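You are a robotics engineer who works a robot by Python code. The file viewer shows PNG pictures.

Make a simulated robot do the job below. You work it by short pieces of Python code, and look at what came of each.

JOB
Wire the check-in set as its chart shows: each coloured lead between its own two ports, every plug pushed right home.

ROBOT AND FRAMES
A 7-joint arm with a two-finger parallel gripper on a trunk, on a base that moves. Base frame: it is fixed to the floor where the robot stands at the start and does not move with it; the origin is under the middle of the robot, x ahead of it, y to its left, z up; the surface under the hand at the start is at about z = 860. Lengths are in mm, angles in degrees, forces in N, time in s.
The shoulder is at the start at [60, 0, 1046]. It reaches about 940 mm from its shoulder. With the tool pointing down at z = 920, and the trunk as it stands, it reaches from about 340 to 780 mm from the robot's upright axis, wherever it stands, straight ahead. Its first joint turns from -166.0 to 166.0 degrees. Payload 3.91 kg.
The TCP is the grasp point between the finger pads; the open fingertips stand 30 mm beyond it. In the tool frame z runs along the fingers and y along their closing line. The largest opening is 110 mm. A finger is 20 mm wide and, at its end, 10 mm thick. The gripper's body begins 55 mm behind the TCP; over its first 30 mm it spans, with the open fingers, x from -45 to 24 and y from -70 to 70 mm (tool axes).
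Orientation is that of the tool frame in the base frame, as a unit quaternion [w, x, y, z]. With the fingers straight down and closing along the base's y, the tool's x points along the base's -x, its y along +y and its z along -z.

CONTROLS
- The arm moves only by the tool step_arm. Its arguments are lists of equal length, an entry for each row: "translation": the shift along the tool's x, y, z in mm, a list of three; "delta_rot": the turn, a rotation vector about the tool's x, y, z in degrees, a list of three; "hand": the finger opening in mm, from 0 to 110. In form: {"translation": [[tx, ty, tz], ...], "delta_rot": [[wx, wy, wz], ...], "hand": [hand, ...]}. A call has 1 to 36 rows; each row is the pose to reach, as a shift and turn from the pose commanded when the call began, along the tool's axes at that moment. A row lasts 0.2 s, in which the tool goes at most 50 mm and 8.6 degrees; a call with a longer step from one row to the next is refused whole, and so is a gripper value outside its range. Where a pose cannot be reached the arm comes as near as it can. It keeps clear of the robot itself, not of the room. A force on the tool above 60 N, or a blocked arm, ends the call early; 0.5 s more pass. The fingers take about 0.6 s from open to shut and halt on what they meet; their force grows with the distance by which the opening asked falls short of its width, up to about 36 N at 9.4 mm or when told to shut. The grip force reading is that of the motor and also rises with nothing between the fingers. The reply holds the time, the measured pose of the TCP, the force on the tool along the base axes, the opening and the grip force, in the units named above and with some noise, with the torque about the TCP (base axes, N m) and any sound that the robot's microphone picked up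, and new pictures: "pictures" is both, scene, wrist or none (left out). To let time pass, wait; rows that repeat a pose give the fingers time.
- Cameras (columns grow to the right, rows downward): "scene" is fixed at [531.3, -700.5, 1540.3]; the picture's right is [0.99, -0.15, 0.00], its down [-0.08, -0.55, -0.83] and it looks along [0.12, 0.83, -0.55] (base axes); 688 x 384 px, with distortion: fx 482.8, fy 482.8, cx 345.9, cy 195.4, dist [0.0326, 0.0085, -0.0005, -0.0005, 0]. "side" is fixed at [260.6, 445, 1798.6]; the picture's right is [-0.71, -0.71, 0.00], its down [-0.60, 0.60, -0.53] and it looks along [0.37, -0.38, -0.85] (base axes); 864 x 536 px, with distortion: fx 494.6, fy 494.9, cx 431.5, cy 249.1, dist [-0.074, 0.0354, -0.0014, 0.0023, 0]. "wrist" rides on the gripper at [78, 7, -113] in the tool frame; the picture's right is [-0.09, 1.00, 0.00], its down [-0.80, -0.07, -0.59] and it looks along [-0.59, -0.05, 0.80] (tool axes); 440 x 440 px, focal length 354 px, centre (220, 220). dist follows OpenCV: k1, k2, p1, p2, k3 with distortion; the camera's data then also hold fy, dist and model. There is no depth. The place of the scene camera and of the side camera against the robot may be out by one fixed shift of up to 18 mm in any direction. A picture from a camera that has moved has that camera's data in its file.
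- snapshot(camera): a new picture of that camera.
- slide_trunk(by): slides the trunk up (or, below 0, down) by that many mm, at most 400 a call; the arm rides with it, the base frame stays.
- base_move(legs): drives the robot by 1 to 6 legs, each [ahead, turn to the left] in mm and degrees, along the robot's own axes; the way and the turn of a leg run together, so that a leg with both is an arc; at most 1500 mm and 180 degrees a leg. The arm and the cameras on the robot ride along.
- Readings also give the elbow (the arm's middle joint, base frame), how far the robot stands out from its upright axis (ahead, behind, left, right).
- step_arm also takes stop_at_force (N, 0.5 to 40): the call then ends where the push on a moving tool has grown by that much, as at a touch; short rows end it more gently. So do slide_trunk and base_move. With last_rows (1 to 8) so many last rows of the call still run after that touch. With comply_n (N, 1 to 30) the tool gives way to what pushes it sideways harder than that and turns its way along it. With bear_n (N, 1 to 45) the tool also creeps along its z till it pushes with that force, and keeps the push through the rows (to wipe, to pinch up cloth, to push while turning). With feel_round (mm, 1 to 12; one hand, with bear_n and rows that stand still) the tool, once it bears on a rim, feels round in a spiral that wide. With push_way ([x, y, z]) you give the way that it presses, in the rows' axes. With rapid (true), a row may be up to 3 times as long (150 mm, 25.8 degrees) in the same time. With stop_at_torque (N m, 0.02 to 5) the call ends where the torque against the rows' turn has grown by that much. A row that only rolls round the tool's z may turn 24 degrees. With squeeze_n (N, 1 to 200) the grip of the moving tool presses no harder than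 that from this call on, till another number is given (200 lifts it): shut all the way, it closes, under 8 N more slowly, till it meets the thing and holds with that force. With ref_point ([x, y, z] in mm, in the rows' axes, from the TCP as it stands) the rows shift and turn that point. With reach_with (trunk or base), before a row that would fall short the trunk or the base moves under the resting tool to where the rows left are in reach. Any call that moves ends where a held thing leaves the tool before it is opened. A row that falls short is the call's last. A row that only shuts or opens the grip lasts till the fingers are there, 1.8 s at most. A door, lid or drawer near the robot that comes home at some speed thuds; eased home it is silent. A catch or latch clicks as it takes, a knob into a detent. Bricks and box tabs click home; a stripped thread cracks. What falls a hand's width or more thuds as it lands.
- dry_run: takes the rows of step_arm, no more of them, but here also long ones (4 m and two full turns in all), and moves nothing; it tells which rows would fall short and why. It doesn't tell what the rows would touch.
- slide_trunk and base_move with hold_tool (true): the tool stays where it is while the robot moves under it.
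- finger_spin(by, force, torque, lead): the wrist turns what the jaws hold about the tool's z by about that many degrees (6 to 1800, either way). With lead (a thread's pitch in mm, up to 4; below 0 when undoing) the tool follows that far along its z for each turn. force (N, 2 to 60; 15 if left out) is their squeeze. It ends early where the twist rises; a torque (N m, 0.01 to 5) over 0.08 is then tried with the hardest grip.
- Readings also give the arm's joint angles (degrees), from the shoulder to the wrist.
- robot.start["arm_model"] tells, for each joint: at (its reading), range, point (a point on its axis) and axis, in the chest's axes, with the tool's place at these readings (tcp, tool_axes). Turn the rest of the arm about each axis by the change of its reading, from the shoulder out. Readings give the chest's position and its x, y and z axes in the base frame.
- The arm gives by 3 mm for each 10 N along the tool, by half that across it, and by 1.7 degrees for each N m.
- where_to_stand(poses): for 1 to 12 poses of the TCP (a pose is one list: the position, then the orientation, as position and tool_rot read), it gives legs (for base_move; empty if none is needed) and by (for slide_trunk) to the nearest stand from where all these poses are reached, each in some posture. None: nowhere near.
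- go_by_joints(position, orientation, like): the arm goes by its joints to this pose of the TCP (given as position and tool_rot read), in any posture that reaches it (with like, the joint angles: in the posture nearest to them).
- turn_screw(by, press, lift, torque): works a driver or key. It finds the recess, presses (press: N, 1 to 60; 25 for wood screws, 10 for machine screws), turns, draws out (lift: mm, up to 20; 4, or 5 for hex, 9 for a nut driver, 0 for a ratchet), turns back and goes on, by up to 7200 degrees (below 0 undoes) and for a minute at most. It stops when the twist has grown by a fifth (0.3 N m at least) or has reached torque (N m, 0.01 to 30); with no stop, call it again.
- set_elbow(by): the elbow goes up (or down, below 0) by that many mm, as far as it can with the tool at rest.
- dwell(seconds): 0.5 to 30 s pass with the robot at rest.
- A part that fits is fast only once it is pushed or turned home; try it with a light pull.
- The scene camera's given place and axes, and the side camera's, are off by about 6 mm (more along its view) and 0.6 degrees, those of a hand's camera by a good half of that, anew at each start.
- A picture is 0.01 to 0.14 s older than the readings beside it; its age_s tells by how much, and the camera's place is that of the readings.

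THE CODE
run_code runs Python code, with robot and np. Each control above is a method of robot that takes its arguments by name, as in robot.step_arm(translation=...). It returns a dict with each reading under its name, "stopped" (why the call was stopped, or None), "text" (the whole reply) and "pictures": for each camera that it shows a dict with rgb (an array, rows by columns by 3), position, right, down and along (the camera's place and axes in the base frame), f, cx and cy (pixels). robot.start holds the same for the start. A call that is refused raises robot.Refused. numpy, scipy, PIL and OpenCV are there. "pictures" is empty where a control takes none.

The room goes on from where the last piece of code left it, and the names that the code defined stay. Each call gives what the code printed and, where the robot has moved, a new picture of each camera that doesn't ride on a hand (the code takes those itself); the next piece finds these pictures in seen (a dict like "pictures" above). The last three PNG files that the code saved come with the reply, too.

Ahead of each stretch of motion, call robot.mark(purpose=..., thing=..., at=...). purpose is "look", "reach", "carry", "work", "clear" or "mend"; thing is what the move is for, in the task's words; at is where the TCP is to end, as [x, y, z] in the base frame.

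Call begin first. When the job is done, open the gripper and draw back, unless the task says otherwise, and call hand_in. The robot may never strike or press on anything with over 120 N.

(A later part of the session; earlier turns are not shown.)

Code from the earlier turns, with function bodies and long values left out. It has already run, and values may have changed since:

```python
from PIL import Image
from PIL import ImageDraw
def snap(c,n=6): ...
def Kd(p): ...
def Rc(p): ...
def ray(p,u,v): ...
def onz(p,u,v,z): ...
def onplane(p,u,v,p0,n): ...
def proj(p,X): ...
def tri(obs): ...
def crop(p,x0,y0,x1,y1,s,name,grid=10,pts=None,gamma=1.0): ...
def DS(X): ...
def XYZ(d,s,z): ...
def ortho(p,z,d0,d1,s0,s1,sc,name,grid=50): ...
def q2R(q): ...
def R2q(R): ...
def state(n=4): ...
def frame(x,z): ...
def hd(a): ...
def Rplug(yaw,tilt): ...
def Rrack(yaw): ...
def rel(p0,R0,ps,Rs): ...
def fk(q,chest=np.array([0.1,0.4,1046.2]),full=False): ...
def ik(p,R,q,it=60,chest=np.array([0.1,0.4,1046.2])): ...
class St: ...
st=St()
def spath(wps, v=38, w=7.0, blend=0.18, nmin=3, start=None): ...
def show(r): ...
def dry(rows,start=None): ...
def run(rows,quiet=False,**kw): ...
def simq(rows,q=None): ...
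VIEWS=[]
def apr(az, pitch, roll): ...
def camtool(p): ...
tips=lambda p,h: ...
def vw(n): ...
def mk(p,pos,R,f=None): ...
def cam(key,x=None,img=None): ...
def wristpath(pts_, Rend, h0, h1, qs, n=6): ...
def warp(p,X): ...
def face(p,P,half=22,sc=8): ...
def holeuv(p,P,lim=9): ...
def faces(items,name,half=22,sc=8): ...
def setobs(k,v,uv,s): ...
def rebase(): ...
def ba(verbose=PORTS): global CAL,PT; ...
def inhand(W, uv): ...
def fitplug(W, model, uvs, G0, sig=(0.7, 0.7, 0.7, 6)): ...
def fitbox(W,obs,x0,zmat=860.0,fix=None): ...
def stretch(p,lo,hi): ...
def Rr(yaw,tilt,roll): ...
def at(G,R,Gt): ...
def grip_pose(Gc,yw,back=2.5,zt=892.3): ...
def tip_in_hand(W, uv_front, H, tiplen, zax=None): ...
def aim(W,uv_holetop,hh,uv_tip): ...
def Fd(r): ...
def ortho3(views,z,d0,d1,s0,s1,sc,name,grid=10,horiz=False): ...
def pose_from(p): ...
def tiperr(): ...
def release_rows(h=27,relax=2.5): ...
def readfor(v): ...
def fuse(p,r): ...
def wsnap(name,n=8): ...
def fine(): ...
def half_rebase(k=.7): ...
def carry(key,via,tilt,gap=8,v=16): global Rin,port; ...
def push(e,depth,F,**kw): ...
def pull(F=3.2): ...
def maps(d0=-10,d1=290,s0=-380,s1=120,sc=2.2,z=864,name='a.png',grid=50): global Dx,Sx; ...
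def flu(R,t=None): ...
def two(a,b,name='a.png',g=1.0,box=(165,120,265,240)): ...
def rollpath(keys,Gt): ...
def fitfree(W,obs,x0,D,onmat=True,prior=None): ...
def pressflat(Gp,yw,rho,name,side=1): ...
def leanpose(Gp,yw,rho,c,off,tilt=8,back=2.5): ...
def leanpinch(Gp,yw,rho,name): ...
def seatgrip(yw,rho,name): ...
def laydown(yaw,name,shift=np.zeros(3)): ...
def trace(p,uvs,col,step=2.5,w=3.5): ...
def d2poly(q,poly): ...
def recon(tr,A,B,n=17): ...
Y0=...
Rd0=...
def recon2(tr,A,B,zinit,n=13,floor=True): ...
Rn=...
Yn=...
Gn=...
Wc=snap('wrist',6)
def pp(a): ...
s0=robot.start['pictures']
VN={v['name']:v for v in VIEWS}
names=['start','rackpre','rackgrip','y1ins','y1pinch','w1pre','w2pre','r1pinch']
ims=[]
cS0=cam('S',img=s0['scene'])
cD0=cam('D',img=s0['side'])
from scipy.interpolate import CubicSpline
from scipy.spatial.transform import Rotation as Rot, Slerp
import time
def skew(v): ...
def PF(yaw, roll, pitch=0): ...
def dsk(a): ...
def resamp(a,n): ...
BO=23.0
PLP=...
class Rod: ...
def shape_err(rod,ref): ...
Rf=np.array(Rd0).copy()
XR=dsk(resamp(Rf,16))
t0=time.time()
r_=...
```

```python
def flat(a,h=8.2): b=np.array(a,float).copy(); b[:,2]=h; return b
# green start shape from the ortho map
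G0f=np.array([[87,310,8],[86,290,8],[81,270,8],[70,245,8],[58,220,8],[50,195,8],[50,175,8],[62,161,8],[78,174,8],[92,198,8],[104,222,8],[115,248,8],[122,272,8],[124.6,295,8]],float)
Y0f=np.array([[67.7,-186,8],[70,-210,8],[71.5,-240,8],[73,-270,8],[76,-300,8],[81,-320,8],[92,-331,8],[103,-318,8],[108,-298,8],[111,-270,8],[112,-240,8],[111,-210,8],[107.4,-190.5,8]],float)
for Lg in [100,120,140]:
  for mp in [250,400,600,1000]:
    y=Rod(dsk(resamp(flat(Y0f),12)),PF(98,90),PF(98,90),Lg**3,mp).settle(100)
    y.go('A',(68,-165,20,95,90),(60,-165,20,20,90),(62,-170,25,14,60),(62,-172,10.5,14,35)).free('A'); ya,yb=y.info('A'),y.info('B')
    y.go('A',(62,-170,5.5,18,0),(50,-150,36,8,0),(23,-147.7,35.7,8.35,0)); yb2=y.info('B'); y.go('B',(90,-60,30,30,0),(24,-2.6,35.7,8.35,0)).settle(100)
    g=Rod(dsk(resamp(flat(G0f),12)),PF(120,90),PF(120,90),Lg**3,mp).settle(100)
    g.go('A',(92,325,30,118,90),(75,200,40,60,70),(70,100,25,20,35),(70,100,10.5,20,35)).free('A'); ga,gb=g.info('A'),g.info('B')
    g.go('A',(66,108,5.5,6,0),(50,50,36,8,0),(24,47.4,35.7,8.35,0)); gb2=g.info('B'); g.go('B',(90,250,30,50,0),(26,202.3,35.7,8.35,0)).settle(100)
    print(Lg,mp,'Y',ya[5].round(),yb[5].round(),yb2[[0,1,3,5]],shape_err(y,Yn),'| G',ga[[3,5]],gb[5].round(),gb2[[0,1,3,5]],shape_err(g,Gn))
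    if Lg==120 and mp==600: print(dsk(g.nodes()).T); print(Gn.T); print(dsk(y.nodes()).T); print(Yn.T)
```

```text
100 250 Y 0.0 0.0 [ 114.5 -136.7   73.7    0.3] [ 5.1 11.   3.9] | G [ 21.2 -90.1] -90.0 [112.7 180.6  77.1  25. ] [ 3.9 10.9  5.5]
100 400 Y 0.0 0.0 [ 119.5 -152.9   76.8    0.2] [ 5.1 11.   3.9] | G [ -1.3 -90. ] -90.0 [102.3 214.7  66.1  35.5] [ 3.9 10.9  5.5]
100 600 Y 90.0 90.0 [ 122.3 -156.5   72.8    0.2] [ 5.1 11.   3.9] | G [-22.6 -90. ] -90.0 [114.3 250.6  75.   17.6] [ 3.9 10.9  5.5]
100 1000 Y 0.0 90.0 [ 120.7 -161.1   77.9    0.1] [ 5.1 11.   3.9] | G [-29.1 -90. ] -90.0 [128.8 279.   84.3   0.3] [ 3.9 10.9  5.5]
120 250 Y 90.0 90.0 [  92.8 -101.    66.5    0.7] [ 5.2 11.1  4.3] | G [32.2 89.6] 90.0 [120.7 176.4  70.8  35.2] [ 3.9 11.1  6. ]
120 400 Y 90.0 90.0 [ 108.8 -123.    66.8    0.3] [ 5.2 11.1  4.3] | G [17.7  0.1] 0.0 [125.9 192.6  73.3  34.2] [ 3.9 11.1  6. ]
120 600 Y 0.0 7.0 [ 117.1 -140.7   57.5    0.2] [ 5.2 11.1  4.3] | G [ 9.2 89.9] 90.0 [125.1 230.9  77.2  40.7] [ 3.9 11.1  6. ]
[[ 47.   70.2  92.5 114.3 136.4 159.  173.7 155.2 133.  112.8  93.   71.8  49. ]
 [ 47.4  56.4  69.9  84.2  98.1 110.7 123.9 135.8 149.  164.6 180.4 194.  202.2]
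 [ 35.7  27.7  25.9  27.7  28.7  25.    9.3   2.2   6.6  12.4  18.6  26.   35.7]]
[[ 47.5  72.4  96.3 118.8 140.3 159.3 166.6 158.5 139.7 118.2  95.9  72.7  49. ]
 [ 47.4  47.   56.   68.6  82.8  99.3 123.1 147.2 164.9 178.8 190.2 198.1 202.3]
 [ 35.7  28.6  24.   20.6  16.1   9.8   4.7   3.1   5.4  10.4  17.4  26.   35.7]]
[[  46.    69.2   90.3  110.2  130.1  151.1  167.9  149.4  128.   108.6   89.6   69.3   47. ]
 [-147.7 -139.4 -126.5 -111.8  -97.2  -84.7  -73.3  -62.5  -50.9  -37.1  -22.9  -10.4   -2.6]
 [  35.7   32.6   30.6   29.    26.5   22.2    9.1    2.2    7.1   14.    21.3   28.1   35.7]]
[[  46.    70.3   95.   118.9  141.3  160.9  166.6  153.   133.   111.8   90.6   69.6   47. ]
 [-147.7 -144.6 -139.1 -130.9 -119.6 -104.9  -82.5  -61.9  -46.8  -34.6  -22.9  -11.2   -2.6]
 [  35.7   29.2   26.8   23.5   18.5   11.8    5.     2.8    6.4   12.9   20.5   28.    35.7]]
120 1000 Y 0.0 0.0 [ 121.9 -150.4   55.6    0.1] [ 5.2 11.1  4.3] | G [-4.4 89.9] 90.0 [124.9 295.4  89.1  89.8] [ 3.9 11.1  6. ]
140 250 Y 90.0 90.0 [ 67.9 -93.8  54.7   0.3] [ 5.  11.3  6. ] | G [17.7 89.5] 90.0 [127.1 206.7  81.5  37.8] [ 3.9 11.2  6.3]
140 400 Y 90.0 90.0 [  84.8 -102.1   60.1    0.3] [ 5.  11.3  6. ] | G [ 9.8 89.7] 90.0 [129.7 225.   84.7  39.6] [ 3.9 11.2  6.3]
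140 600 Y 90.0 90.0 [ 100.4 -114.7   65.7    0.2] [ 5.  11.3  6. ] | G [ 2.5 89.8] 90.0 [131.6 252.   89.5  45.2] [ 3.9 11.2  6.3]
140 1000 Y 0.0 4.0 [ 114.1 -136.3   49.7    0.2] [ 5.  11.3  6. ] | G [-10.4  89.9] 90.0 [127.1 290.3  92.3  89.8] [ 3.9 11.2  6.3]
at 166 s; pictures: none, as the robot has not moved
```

```python
def cen(boot,yaw,h=8.2): return dsk([boot[0],boot[1],h])+PF(yaw,0)[:,0]*BO
def draw(items,name='a.png'):
    im=Image.new('RGB',(1600,900),'white'); dr=ImageDraw.Draw(im)
    for a,c,w in items:
        dr.line(pp(a),fill=c,width=w); dr.line([(800-2*x[1],830-2*x[2]) for x in a],fill=c,width=w)
    dr.line(pp([(259,-380),(259,392),(0,392)]),fill='black'); dr.line([0,830,1600,830],fill='black'); im.save(name)
def sym(a):
    a=np.array(a,float); b=a[::-1].copy(); b[:,1]=a[0,1]+a[-1,1]-b[:,1]; return (a+b)/2
it=[(G0f,'green',4),(Y0,'orange',4),(Gn,'green',4),(Yn,'orange',4)]
for Lg in [100,120,140]:
  for mp in [250,600,1000]:
    y=Rod(dsk(resamp(sym(Yn),12)),PF(8.35,0),PF(8.35,0),Lg**3,mp)
    y.move({'A':(cen(Y0f[0],98),PF(98,90)),'B':(cen(Y0f[-1],98),PF(98,90))}); y.hold={}; y.settle(200); y0=(y.info('A')[5],y.info('B')[5]); yi=dsk(y.nodes())
    y.go('A',(68,-165,20,95,90),(60,-165,20,20,90),(62,-170,25,14,60),(62,-172,10.5,14,35)).free('A'); ya,yb=y.info('A'),y.info('B')
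    y.go('A',(62,-170,5.5,18,0),(50,-150,36,8,0),(23,-147.7,35.7,8.35,0)); yb2=y.info('B'); y.go('B',(90,-60,30,30,0),(24,-2.6,35.7,8.35,0)).settle(100)
    g=Rod(dsk(resamp(sym(Gn),12)),PF(8.35,0),PF(8.35,0),Lg**3,mp)
    g.move({'A':(cen(G0f[0],120),PF(120,90)),'B':(cen(G0f[-1],120),PF(120,90))}); g.hold={}; g.settle(200); g0=(g.info('A')[5],g.info('B')[5]); gi=dsk(g.nodes())
    g.go('A',(92,325,30,118,90),(75,200,40,60,70),(70,100,25,20,35),(70,100,10.5,20,35)).free('A'); ga,gb=g.info('A'),g.info('B')
    g.go('A',(66,108,5.5,6,0),(50,50,36,8,0),(24,47.4,35.7,8.35,0)); gb2=g.info('B'); g.go('B',(90,250,30,50,0),(26,202.3,35.7,8.35,0)).settle(100)
    print(Lg,mp,np.round(y0),np.round(g0),'Y',ya[5].round(),yb[5].round(),yb2[[0,1,3,5]],shape_err(y,Yn),'| G',ga[[3,5]],gb[5].round(),gb2[[0,1,3,5]],shape_err(g,Gn))
    if Lg==120 and mp==600: it+=[(yi,'black',1),(gi,'black',1),(dsk(y.nodes()),'black',1),(dsk(g.nodes()),'black',1)]
draw(it)
```

```text
100 250 [-180.  180.] [ 0. -0.] Y -180.0 180.0 [  95.3 -122.   -30.7  -10.4] [2.7 4.6 5.1] | G [12.8  0.2] -0.0 [145.5 308.7  76.   -0.3] [1.3 1.4 4.7]
100 600 [-180.  180.] [ 0. -0.] Y -180.0 180.0 [  94.4 -167.8   95.2 -179.8] [2.6 4.5 5.1] | G [17.8  0.1] -0.0 [157.7 311.4  76.2  -0.2] [1.3 1.4 4.7]
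100 1000 [ 90. 180.] [ 0. -0.] Y 91.0 180.0 [  95.8 -167.7   93.7 -179.9] [79.3 29.6 12.5] | G [19.1  0.1] 0.0 [156.6 315.8  73.9  -0.1] [1.3 1.5 4.7]
120 250 [ 0. -0.] [ 0. -0.] Y 0.0 -1.0 [112.6 -90.6   8.4 -12.7] [2.8 5.3 4.6] | G [11.1  0.2] -0.0 [147.2 303.9  78.1  -0.4] [1.1 0.9 4.2]
120 600 [-180.  180.] [ 0. -0.] Y -180.0 180.0 [  95.4 -116.5  -42.5  -10.4] [2.7 5.3 4.6] | G [10.4  0.1] -0.0 [144.9 311.4  77.4  -0.2] [1.1 0.9 4.2]
120 1000 [-180.  180.] [ 0. -0.] Y -180.0 180.0 [  85.4 -167.7   40.6 -179.6] [2.7 5.3 4.6] | G [14.6  0.1] -0.0 [158.3 309.4  77.1  -0.2] [1.1 1.  4.2]
140 250 [ 0. -1.] [ 0. -0.] Y 0.0 -1.0 [ 52.5 -92.8 -25.6 -12. ] [2.8 5.6 4.4] | G [10.4  0.1] -0.0 [146.1 293.8  75.4  -0.6] [1.  0.9 4. ]
140 600 [ 0. -0.] [ 0. -0.] Y 0.0 -1.0 [ 108.4 -104.8   -8.2  -14. ] [2.8 5.6 4.4] | G [10.6  0.1] -0.0 [145.4 308.9  79.6  -0.3] [1.  0.9 4. ]
140 1000 [ 0. -0.] [ 0. -0.] Y 0.0 -0.0 [ 126.  -131.6  -14.4  -13.5] [2.8 5.6 4.4] | G [11.2  0.1] -0.0 [153.7 309.8  80.3  -0.2] [1.  0.9 4. ]
at 166 s; pictures: a.png
```

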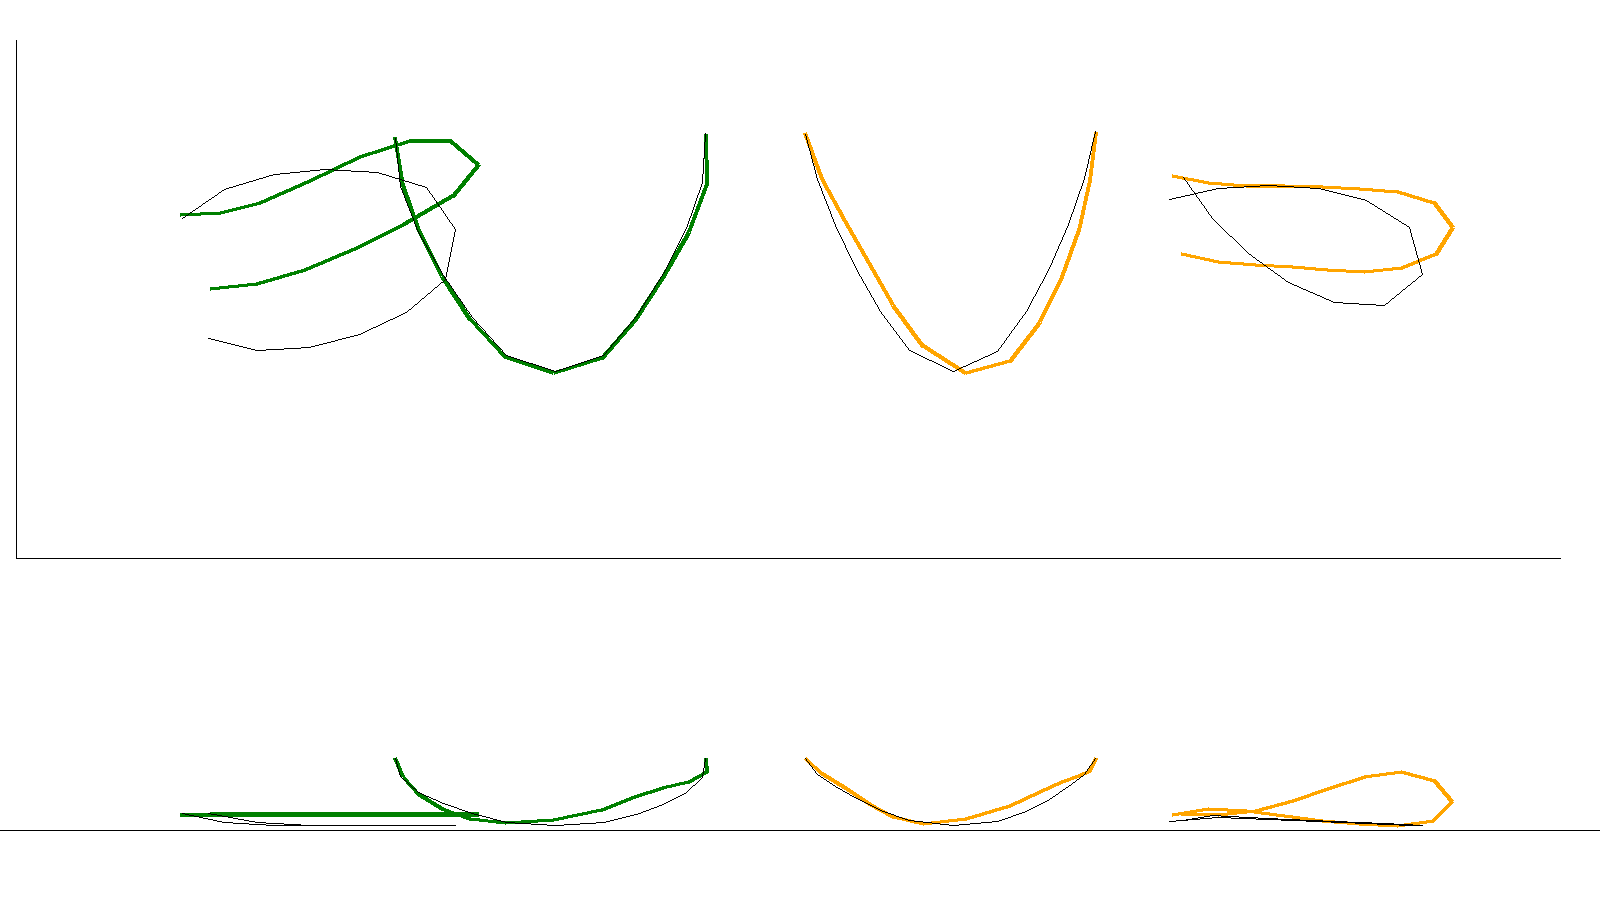

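```python
# green start shape in 3D: side-camera rays with a height profile like the yellow one
Gr=resamp(G0f,16); uvG=proj(cD0,[XYZ(d,s,862.5) for d,s,h in Gr])
def green3(k):
    hh=8.2+k*(np.array(Y0)[:,2]-8); Q=np.array([DS(onz(cD0,*uv,860+h)) for uv,h in zip(uvG,hh)])-[0,0,860]; Q[0]=G0f[0];Q[-1]=G0f[-1]; return Q
def test(Lg,mp,gj,mu=.6,k=1,keep=None):
    y=Rod(dsk(resamp(Y0,12)),PF(98,90),PF(98,90),Lg**3,mp,mu,gj).settle(100); yi=dsk(y.nodes())
    y.go('A',(68,-165,20,95,90),(60,-165,20,20,90),(62,-170,25,14,60),(62,-172,10.5,14,35),(62,-171,8.5,14,20)).free('A'); ya,yb=y.info('A'),y.info('B')
    y.go('A',(62,-170,5.5,18,0),(50,-150,36,8,0),(23,-147.7,35.7,8.35,0)); yb2=y.info('B'); y.go('B',(90,-60,30,30,0),(24,-2.6,35.7,8.35,0)).settle(100)
    g=Rod(dsk(resamp(green3(k),12)),PF(120,90),PF(120,90),Lg**3,mp,mu,gj).settle(100); gi=dsk(g.nodes())
    g.go('A',(92,325,30,118,90),(75,200,40,60,70),(70,100,25,20,35),(70,100,10.5,20,35),(70,101,8.5,20,20)).free('A'); ga,gb=g.info('A'),g.info('B')
    g.go('A',(66,108,5.5,6,0),(50,50,36,8,0),(24,47.4,35.7,8.35,0)); gb2=g.info('B'); g.go('B',(90,250,30,50,0),(26,202.3,35.7,8.35,0)).settle(100)
    print(Lg,mp,gj,mu,'Y',ya[5].round(),yb[5].round(),yb2[[0,1,3,5]].round(),shape_err(y,Yn),'| G',ga[[3,5]].round(),gb[5].round(),gb2[[0,1,3,5]].round(),shape_err(g,Gn))
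    return [(a,'black',1) for a in (yi,gi,dsk(y.nodes()),dsk(g.nodes()))]
print('observed: Y 0 0 [115,-95,56,0] | G [6,31] ? [136,298,92,7]')
it=[(G0f,'green',4),(Y0,'orange',4),(Gn,'green',4),(Yn,'orange',4)]
for gj in [1,.67,.3]:
  for Lg in [100,120]:
    for mp in [400,700,1200]:
        o=test(Lg,mp,gj,.8)
        if Lg==120 and mp==700 and gj==1: it+=o
draw(it)
```

```text
observed: Y 0 0 [115,-95,56,0] | G [6,31] ? [136,298,92,7]
100 400 1 0.8 Y 0.0 3.0 [ 116. -164.   89.    0.] [2.5 8.2 1. ] | G [-74.  24.] 18.0 [149. 272. 123. -89.] [57.1 27.8  7.9]
100 700 1 0.8 Y 0.0 0.0 [ 120. -165.   93.    0.] [2.5 8.2 1. ] | G [-66.   0.] 0.0 [148. 289. 124. -33.] [53.6 26.6  8.5]
100 1200 1 0.8 Y 0.0 89.0 [ 121. -165.   91.    0.] [2.6 8.4 1. ] | G [-77.   0.] -0.0 [139. 301. 124.  -0.] [52.4 26.2  8.8]
120 400 1 0.8 Y 53.0 44.0 [ 102. -150.   51.    0.] [2.8 9.  1.9] | G [  34. -128.] -119.0 [121. 168.  97. -66.] [3.3 7.  3.8]
120 700 1 0.8 Y 0.0 0.0 [ 120. -159.   77.    0.] [2.8 9.1 1.9] | G [  -8. -122.] -115.0 [119. 260.  86.  25.] [3.3 7.  3.8]
120 1200 1 0.8 Y 0.0 0.0 [ 121. -160.   78.    0.] [2.8 9.2 1.9] | G [-52. -90.] -90.0 [130. 286.  95.   0.] [3.3 7.  3.8]
100 400 0.67 0.8 Y 0.0 0.0 [ 114. -164.   86.    0.] [2.7 8.  0.7] | G [-90.   0.] 0.0 [140. 271. 135. -16.] [58.  28.4  8. ]
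100 700 0.67 0.8 Y 0.0 0.0 [ 120. -165.   92.    0.] [2.7 8.1 0.7] | G [  36. -180.] 180.0 [162. 286.  97. 180.] [3.3 6.2 2.4]
100 1200 0.67 0.8 Y 0.0 90.0 [ 107. -167.   97.   90.] [2.7 8.2 0.7] | G [-25.   0.] 0.0 [134. 293.  87.   0.] [3.3 6.2 2.4]
120 400 0.67 0.8 Y 37.0 32.0 [  99. -151.   46.    0.] [2.9 8.9 1. ] | G [  52. -120.] -118.0 [121. 144.  97. -91.] [3.3 6.5 3.1]
120 700 0.67 0.8 Y 0.0 0.0 [ 118. -157.   67.    0.] [2.9 8.9 1. ] | G [-36. -91.] -104.0 [129. 275.  92.   0.] [3.3 6.5 3.1]
120 1200 0.67 0.8 Y 0.0 0.0 [ 121. -160.   78.    0.] [2.9 9.  1. ] | G [-26. -90.] -90.0 [131. 287.  93.   0.] [3.3 6.5 3.1]
100 400 0.3 0.8 Y 0.0 89.0 [ 113. -162.   65.    0.] [2.9 7.9 1.9] | G [-43. 180.] 90.0 [197. 266. 141.  -0.] [54.3 26.3 10.8]
100 700 0.3 0.8 Y 0.0 89.0 [ 105. -166.   67.   90.] [2.9 8.  1.9] | G [ -46. -180.] 0.0 [145. 303. 127.  -0.] [ 4.7 12.9  9. ]
100 1200 0.3 0.8 Y 0.0 90.0 [ 107. -167.   95.   90.] [2.9 8.  1.9] | G [ 12. 180.] -0.0 [135. 303. 174.  -0.] [61.7 28.5 10. ]
120 400 0.3 0.8 Y 0.0 0.0 [ 101. -146.   50.    0.] [3.  8.9 1. ] | G [  3. -91.] -179.0 [117. 234.  91.   0.] [3.1 6.1 3.4]
120 700 0.3 0.8 Y 0.0 89.0 [ 112. -153.   47.    0.] [3.  8.9 1. ] | G [-20.  -0.] -90.0 [143. 283.  95.   0.] [3.1 6.1 3.4]
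120 1200 0.3 0.8 Y 0.0 90.0 [ 107. -165.   70.   90.] [3.  8.9 1. ] | G [ -72. -180.] -0.0 [144. 311. 148.  -0.] [ 4.5 12.7  9.7]
at 166 s; pictures: a.png
```

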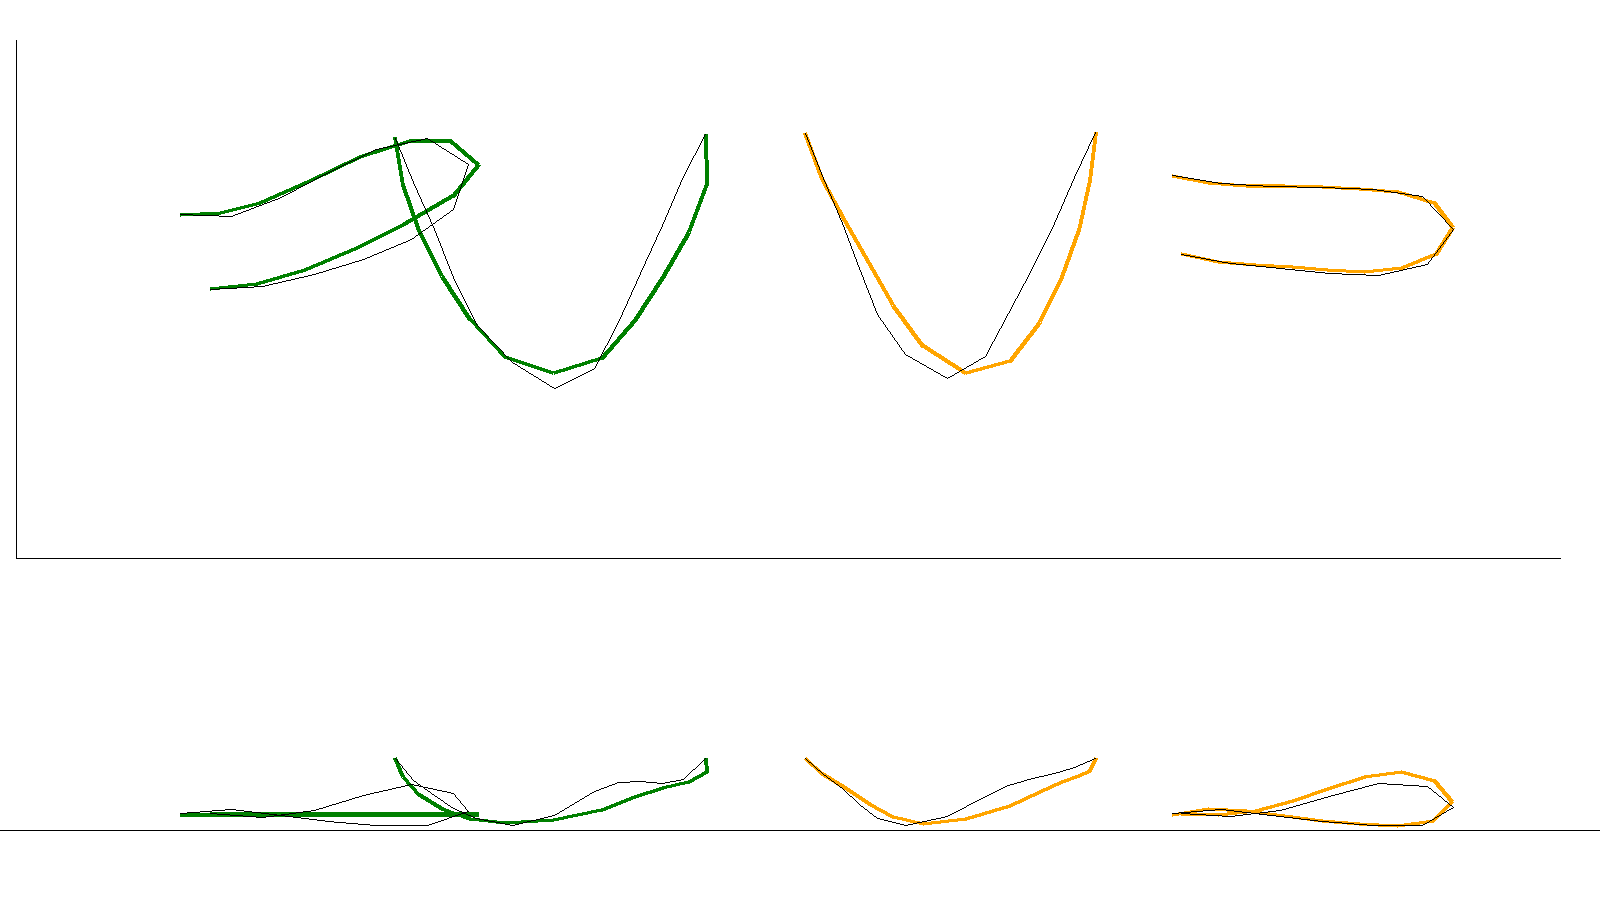

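```python
ENS=[]
for Lg,mp,mu,gj in [(120,600,.8,1),(110,450,1.,.67),(125,900,.6,.67),(115,450,.7,1),(130,700,1.,.5)]:
    r_=Rod(XR,PF(98,90),PF(98,90),Lg**3,mp,mu,gj).settle(100)
    r_.go('A',(190,340,25,95,90),(140,290,30,56,35),(112,278,11,62,34)).free('A'); a1=r_.info('A')
    r_.go('A',(105,265,40,55,60),(75,140,68,24,6)).settle(150)
    print(Lg,mp,'laid',a1,'B',r_.info('B'),'err',shape_err(r_,Rn)); ENS.append(r_)
def trial(keys,show=True):
    o=[]
    for r0 in ENS:
        r_=r0.copy().go('A',*keys); b0=r_.info('B')[5]; r_.free('A'); o.append((r_.info('A')[5],b0,r_.info('B')[5],dsk(r_.nodes())[:,0].max()))
    o=np.array(o).T.round()
    if show: print(keys[-1],'A',o[0],'B held',o[1],'B',o[2],'maxd',o[3].max())
    return o
t0=time.time()
for d,s in [(72,130),(90,250),(190,330),(200,200),(200,60),(60,300)]:
    base=np.degrees(np.arctan2(s-110,300-d))+8
    for dy in (-40,0,40,80):
        trial([(d,s,40,base+dy,20),(d,s,9,round(base+dy),20)])
print(time.time()-t0)
```

```text
120 600 laid [107.  276.4   8.2  66.5  -0.1  89.9] B [235.3 345.2   8.2 102.8  -0.1  89.4] err [7.5 6.6 9.8]
110 450 laid [105.7 274.7   8.2  61.6  -0.1  89.8] B [235.3 347.9   8.2 100.3  -0.   89.7] err [3.8 3.6 4.5]
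125 900 laid [105.3 273.1   8.2  60.5  -0.1  89.8] B [235.2 348.    8.2  99.3  -0.   89.7] err [1.1 3.2 2.4]
115 450 laid [106.2 275.1   8.2  63.8  -0.1  89.8] B [236.2 346.    8.7 101.2  -0.   83.1] err [5.4 5.7 8.1]
130 700 laid [105.1 273.    8.2  60.2  -0.1  89.8] B [235.7 347.9   8.2 101.2  -0.   89.7] err [2.1 3.2 3.9]
(72, 130, 9, -27, 20) A [90. 89. 90. 89. 90.] B held [90. 90. 90. 90. 90.] B [90. 90. 90. 90. 90.] maxd 310.0
(72, 130, 9, 13, 20) A [90. 90. 90. 90. 90.] B held [90. 90. 90. 90. 90.] B [90. 90. 90. 89. 90.] maxd 312.0
(72, 130, 9, 53, 20) A [90. 90. 90. 90. 90.] B held [90. 90. 90. 90. 90.] B [90. 90. 90. 90. 90.] maxd 306.0
(72, 130, 9, 93, 20) A [90. 90. 90. 90. 90.] B held [90. 90. 90. 90. 90.] B [90. 90. 90. 90. 90.] maxd 302.0
(90, 250, 9, 2, 20) A [90. 89. 90. 89. 90.] B held [90. 90. 90. 90. 90.] B [90. 90. 90. 90. 90.] maxd 297.0
(90, 250, 9, 42, 20) A [90. 90. 90. 90. 90.] B held [90. 90. 90. 90. 90.] B [90. 90. 90. 90. 90.] maxd 294.0
(90, 250, 9, 82, 20) A [90. 90. 90. 90. 90.] B held [90. 90. 90. 90. 90.] B [90. 90. 90. 90. 90.] maxd 282.0
(90, 250, 9, 122, 20) A [90. 90. 90. 90. 90.] B held [90. 90. 90. 90. 90.] B [90. 90. 90. 90. 90.] maxd 270.0
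(190, 330, 9, 31, 20) A [ 89.  17.   0. -90.  90.] B held [ 76.  89.  73. -97.  66.] B [ 89.  90.  69. -96.  46.] maxd 352.0
(190, 330, 9, 71, 20) A [90. 89. 30. 59. 90.] B held [84. 90. 90. 68. 89.] B [89. 90. 90. 74. 89.] maxd 307.0
(190, 330, 9, 111, 20) A [90. 90. 90. 90. 90.] B held [90. 90. 90. 90. 89.] B [90. 90. 90. 90. 90.] maxd 288.0
(190, 330, 9, 151, 20) A [90. 90. 90. 90. 90.] B held [89. 90. 90. 89. 89.] B [90. 90. 90. 90. 90.] maxd 271.0
(200, 200, 9, 10, 20) A [-89. -90.  90. -90. -90.] B held [-121.   71.   90. -106.   22.] B [-120. -117.   36. -112. -105.] maxd 389.0
(200, 200, 9, 50, 20) A [180. 111. 102.  90. 180.] B held [90. 90. 90. 90. 90.] B [90. 90. 89. 90. 90.] maxd 383.0
(200, 200, 9, 90, 20) A [ 90.  90.  91.  90. 180.] B held [90. 90. 90. 69. 90.] B [54. 90. 89. 73. 90.] maxd 371.0
(200, 200, 9, 130, 20) A [90. 91. 90. 90.  0.] B held [90. 90. 90. 84. 89.] B [89. 89. 90. 81. 89.] maxd 347.0
(200, 60, 9, -59, 20) A [ -0.  -0.  90. -37.  -0.] B held [-167.  -98.   90. -159.   26.] B [-180.  141.   89. -123. -124.] maxd 375.0
(200, 60, 9, -19, 20) A [  0. 180.  91.  -0. 180.] B held [-100.   78.   90. -147.   85.] B [-108.   90.   68. -121.   90.] maxd 374.0
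(200, 60, 9, 21, 20) A [180. 180.  94.   0. 180.] B held [  80.   90.   90. -106.   87.] B [  90.  179.   89. -122.   90.] maxd 370.0
(200, 60, 9, 61, 20) A [180. 180. 180. 180. 180.] B held [80. 90. 89. 89. 89.] B [89. 90. 90. 90. 90.] maxd 357.0
(60, 300, 9, 6, 20) A [90. 90. 90. 90. 90.] B held [90. 90. 90. 89. 90.] B [90. 90. 90. 90. 90.] maxd 279.0
(60, 300, 9, 46, 20) A [90. 90. 90. 90. 90.] B held [90. 90. 90. 90. 90.] B [90. 90. 90. 90. 90.] maxd 263.0
(60, 300, 9, 86, 20) A [90. 90. 90. 90. 90.] B held [90. 90. 90. 90. 90.] B [90. 90. 90. 90. 90.] maxd 250.0
(60, 300, 9, 126, 20) A [90. 90. 90. 90. 90.] B held [90. 90. 90. 90. 90.] B [90. 90. 90. 90. 90.] maxd 242.0
13.257819890975952
at 166 s; pictures: none, as the robot has not moved
```

```python
t0=time.time()
for d,s in [(72,130),(100,240),(160,300),(60,300),(130,220),(190,330)]:
    base=np.degrees(np.arctan2(s-110,300-d))+8
    for dy in (-40,-15,10,40):
        y=round(base+dy); trial([(d,s,40,y,100),(d,s,25,y,146),(d,s,10.5,y,146),(d,s,9,y,158)])
print(time.time()-t0)
for ro in (0,180):
    print('A installed with roll',ro)
    E2=[r.copy().go('A',(72,130,30,20,90),(60,100,36,8,ro),(24,97,35.7,8.35,ro)).settle(200) for r in ENS]
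    for r in E2: print('  B',r.info('B'),dsk(r.nodes())[:,0].max())
    for d,s in [(200,345),(150,340),(90,310),(150,270)]:
        base=np.degrees(np.arctan2(s-150,270-d))+8
        for dy in (-30,0,30):
            y=round(base+dy); o=[]
            for rb in (22,158):
                o.append([r.copy().go('B',(d,s,30,y,rb),(d,s,9,y,rb)).free('B').info('B')[5] for r in E2])
            print('   ',d,s,y,*np.round(o))
crop(Wc,190,120,310,240,8,'a.png',gamma=.6)
crop(VN['g2pre'],180,110,260,200,10,'b.png',gamma=.8)
```

```text
(72, 130, 9, -27, 158) A [90. 90. 90. 89. 90.] B held [90. 90. 90. 90. 90.] B [90. 90. 90. 89. 90.] maxd 304.0
(72, 130, 9, -2, 158) A [90. 90. 90. 90. 90.] B held [90. 90. 90. 89. 90.] B [90. 90. 90. 89. 90.] maxd 309.0
(72, 130, 9, 23, 158) A [90. 90. 90. 90. 90.] B held [90. 90. 90. 89. 90.] B [89. 90. 90. 89. 90.] maxd 311.0
(72, 130, 9, 53, 158) A [90. 90. 90. 90. 90.] B held [90. 90. 90. 90. 90.] B [90. 90. 90. 90. 89.] maxd 314.0
(100, 240, 9, 1, 158) A [90. 89. 90. 89. 90.] B held [90. 90. 90. 89. 90.] B [89. 89. 90. 89. 89.] maxd 301.0
(100, 240, 9, 26, 158) A [90. 90. 90. 89. 90.] B held [90. 90. 90. 90. 90.] B [89. 89. 90. 89. 89.] maxd 307.0
(100, 240, 9, 51, 158) A [90. 90. 90. 90. 90.] B held [90. 90. 90. 90. 90.] B [90. 90. 90. 89. 89.] maxd 305.0
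(100, 240, 9, 81, 158) A [90. 90. 90. 90. 90.] B held [90. 90. 90. 90. 90.] B [90. 90. 90. 90. 90.] maxd 299.0
(160, 300, 9, 22, 158) A [56. 89. 90. 47. 89.] B held [90. 90. 90. 89. 89.] B [57. 85. 89. 53. 61.] maxd 324.0
(160, 300, 9, 47, 158) A [89. 89. 90. 76. 90.] B held [90. 89. 90. 89. 89.] B [89. 89. 89. 79. 89.] maxd 316.0
(160, 300, 9, 72, 158) A [90. 90. 90. 89. 90.] B held [90. 89. 90. 90. 90.] B [89. 89. 90. 89. 89.] maxd 308.0
(160, 300, 9, 102, 158) A [90. 90. 90. 90. 90.] B held [90. 90. 90. 90. 90.] B [89. 89. 90. 89. 89.] maxd 298.0
(60, 300, 9, 6, 158) A [90. 90. 90. 90. 90.] B held [90. 90. 90. 90. 90.] B [90. 90. 90. 90. 90.] maxd 266.0
(60, 300, 9, 31, 158) A [90. 90. 90. 90. 90.] B held [90. 90. 90. 90. 90.] B [90. 90. 90. 90. 90.] maxd 264.0
(60, 300, 9, 56, 158) A [90. 90. 90. 90. 90.] B held [90. 90. 90. 90. 90.] B [90. 90. 90. 90. 90.] maxd 253.0
(60, 300, 9, 86, 158) A [90. 90. 90. 90. 90.] B held [90. 90. 90. 90. 90.] B [90. 90. 90. 90. 90.] maxd 248.0
(130, 220, 9, 1, 158) A [50. 90. 90. 44. 90.] B held [89. 89. 90. 89. 89.] B [53. 89. 89. 48. 89.] maxd 344.0
(130, 220, 9, 26, 158) A [77. 90. 90. 56. 90.] B held [89. 89. 90. 89. 89.] B [53. 89. 89. 51. 89.] maxd 343.0
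(130, 220, 9, 51, 158) A [90. 90. 90. 90. 90.] B held [89. 90. 90. 89. 89.] B [89. 90. 90. 76. 89.] maxd 335.0
(130, 220, 9, 81, 158) A [ 90. 159.  90.  90. 179.] B held [90. 90. 90. 89. 90.] B [89. 90. 90. 89. 90.] maxd 330.0
(190, 330, 9, 31, 158) A [ 40.   6. 180.  39. 179.] B held [90. 89. 90. 89. 90.] B [57. 48. 90. 54. 90.] maxd 375.0
(190, 330, 9, 56, 158) A [34. 89. 90. 38. 89.] B held [90. 90. 90. 89. 90.] B [51. 84. 89. 49. 60.] maxd 314.0
(190, 330, 9, 81, 158) A [89. 89. 90. 89. 90.] B held [90. 90. 90. 90. 90.] B [89. 89. 89. 79. 89.] maxd 309.0
(190, 330, 9, 111, 158) A [90. 89. 90. 89. 90.] B held [90. 90. 90. 90. 90.] B [90. 89. 90. 89. 89.] maxd 294.0
13.720300197601318
A installed with roll 0
  B [233.7 344.5   8.2  97.6  -0.1  89.6] 270.7499704831578
  B [233.9 347.3   8.2  99.   -0.1  89.7] 271.0349802633798
  B [232.7 347.5   8.2  95.9  -0.1  89.8] 271.86612838027224
  B [233.9 345.4   8.2  96.7  -0.2  89.5] 272.0163553752683
  B [233.6 347.4   8.2  98.9  -0.1  89.7] 270.07214275342903
    200 345 48 [90. 90.  0. 90.  0.] [90. 90. 90. 90. 90.]
    200 345 78 [90. 90.  0. 89.  0.] [90. 90. 90. 89. 90.]
    200 345 108 [89. 89. 90. 89. 61.] [90. 90. 90. 89. 90.]
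    150 340 36 [90. 90.  0. 90.  0.] [90. 90. 90. 90. 90.]
    150 340 66 [90. 90.  0. 89. 90.] [90. 90. 90. 89. 90.]
    150 340 96 [70. 89. 90. 89. 89.] [90. 90. 90. 89. 90.]
    90 310 20 [90. 90.  0. 90.  0.] [90. 90. 90. 90. 90.]
    90 310 50 [89. 90.  0. 89. 90.] [90. 90. 90. 89. 90.]
    90 310 80 [59. 89. 90. 78. 89.] [90. 90. 90. 89. 90.]
    150 270 23 [90. 90.  0. 90.  0.] [90. 90. 90. 90. 90.]
    150 270 53 [90. 90. 90. 90. 90.] [90. 90. 90. 89. 90.]
    150 270 83 [89. 90. 90. 86. 90.] [89. 90. 90. 88. 90.]
A installed with roll 180
  B [233.2 345.3   8.2  98.6  -0.1  90.1] 270.9916193919679
  B [234.6 347.9   8.1  98.7  -0.1  89.9] 272.21460845533164
  B [234.7 348.    8.2  98.9  -0.1  90. ] 270.5711673070028
  B [233.4 346.    8.2  97.6  -0.1  90. ] 271.1840448655067
  B [235.2 347.9   8.2 100.3  -0.1  90.1] 270.44635437937404
    200 345 48 [90. 90. 90. 90. 90.] [180. 180. 180. 179. 180.]
    200 345 78 [90. 90. 90. 90. 90.] [179. 180. 180.  90. 180.]
    200 345 108 [90. 90. 90. 90. 90.] [ 90. 180. 180.  90. 180.]
    150 340 36 [90. 90. 90. 90. 90.] [180. 180. 180. 179. 180.]
    150 340 66 [90. 90. 90. 90. 90.] [179. 179. 180.  90. 180.]
    150 340 96 [90. 90. 90. 90. 90.] [ 90.  90. 180.  90. 180.]
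    90 310 20 [90. 90. 90. 90. 90.] [180. 180. 180. 179. 180.]
    90 310 50 [90. 90. 90. 90. 90.] [179. 179. 180.  90. 180.]
    90 310 80 [90. 90. 90. 90. 90.] [ 90.  90. 180.  90. 180.]
    150 270 23 [90. 90. 90. 90. 90.] [  90.   90.  180.   90. -180.]
    150 270 53 [90. 90. 90. 90. 90.] [-180. -180.  180. -180. -180.]
    150 270 83 [90. 90. 90. 90. 90.] [-180. -180. -180. -180. -180.]
at 166 s; pictures: a.png, b.png
```

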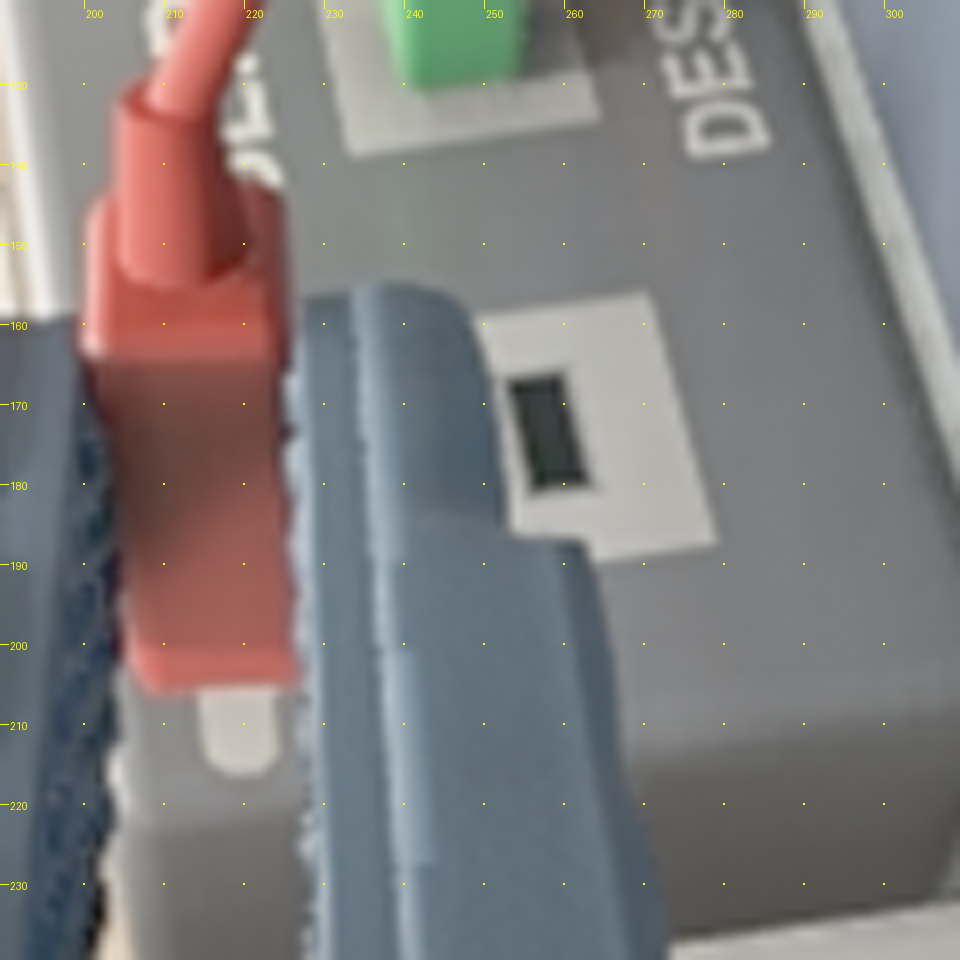

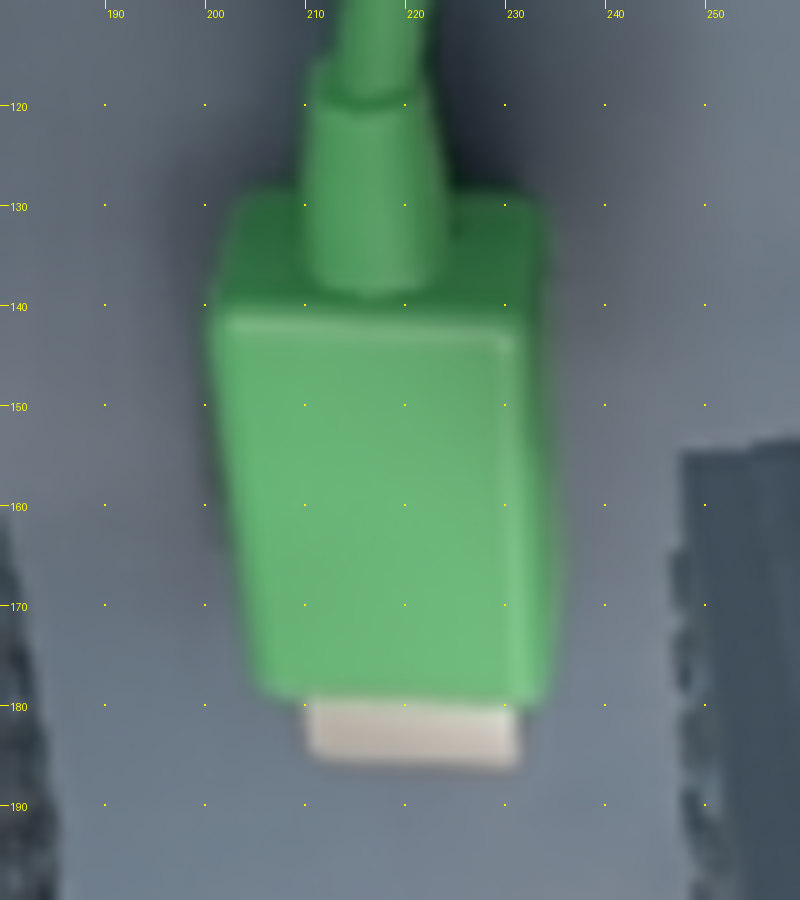

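```python
fine(); Sx=cam('S',img=snap('scene',16));Dx=cam('D',img=snap('side',16))
def wire(p,box,name,sc,boxes,P=None,R=None):
    P=st.mp if P is None else P; R=st.mR if R is None else R
    im=crop(p,*box,sc,'/tmp/x.jpg',gamma=.7); im2=im.copy(); d=ImageDraw.Draw(im)
    for (xs,ys,zs),col in boxes:
        cs=np.array([[x,y,z] for x in xs for y in ys for z in zs],float); uv=(proj(p,P+R.apply(cs))-box[:2]+.5)*sc
        for i in range(8):
            for b in (1,2,4):
                if not i&b: d.line([*uv[i],*uv[i|b]],fill=col)
    Image.fromarray(np.concatenate([np.array(im2),np.array(im)],1)).save(name)
BX=[(((-45,24),(-54,54),(-85,-55)),'magenta'),(((-10,10),(-15.5,15.5),(0,30)),'cyan'),(((76,80),(5,9),(-115,-111)),'cyan')]
wire(Sx,(258,120,358,210),'a.png',9,BX); wire(Dx,(285,285,400,440),'b.png',7,BX)
print(robot.start['arm_model']); print(st.r['joints'] if 'joints' in st.r else st.r.keys())
```

```text
{'at': [16.8, 5.76, 4.78, 90.8, -0.5, 83.47, -11.96], 'range': [[-164.0, 164.0], [-84.0, 118.0], [-147.0, 147.0], [2.0, 147.0], [-164.0, 164.0], [-115.0, 115.0], [-172.0, 172.0]], 'point': [[60.0, 0.0, -159.9], [60.0, -0.1, 0.1], [70.9, -3.4, 113.5], [133.3, -18.9, 374.4], [246.3, -43.2, 399.2], [477.6, -92.3, 372.1], [477.6, -92.3, 302.1]], 'axis': [[0.0, 0.0, -1.0], [0.289, 0.9573, 0.0001], [0.0961, -0.0291, 0.9949], [0.2085, 0.978, 0.0084], [0.9719, -0.2062, -0.1139], [0.2076, 0.9782, -0.0002], [-0.0001, -0.0002, -1.0]], 'slides': [False, False, False, False, False, False, False], 'tcp': [477.5, -92.3, 167.1], 'tool_axes': [[-1.0, 0.0003, 0.0001], [0.0003, 1.0, -0.0002], [-0.0001, -0.0002, -1.0]]}
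dict_keys(['stopped', 'text', 'time', 'position', 'tool_rot', 'ft_force', 'torque', 'grip_width', 'grip_force', 'joint angles', 'elbow', "joints allow a turn about the tool's z of", 'trunk travel left (down, up)', 'robot x, y, heading', 'stands out', 'chest position', 'chest axes', 'pictures'])
at 166 s; pictures: a.png, b.png
```

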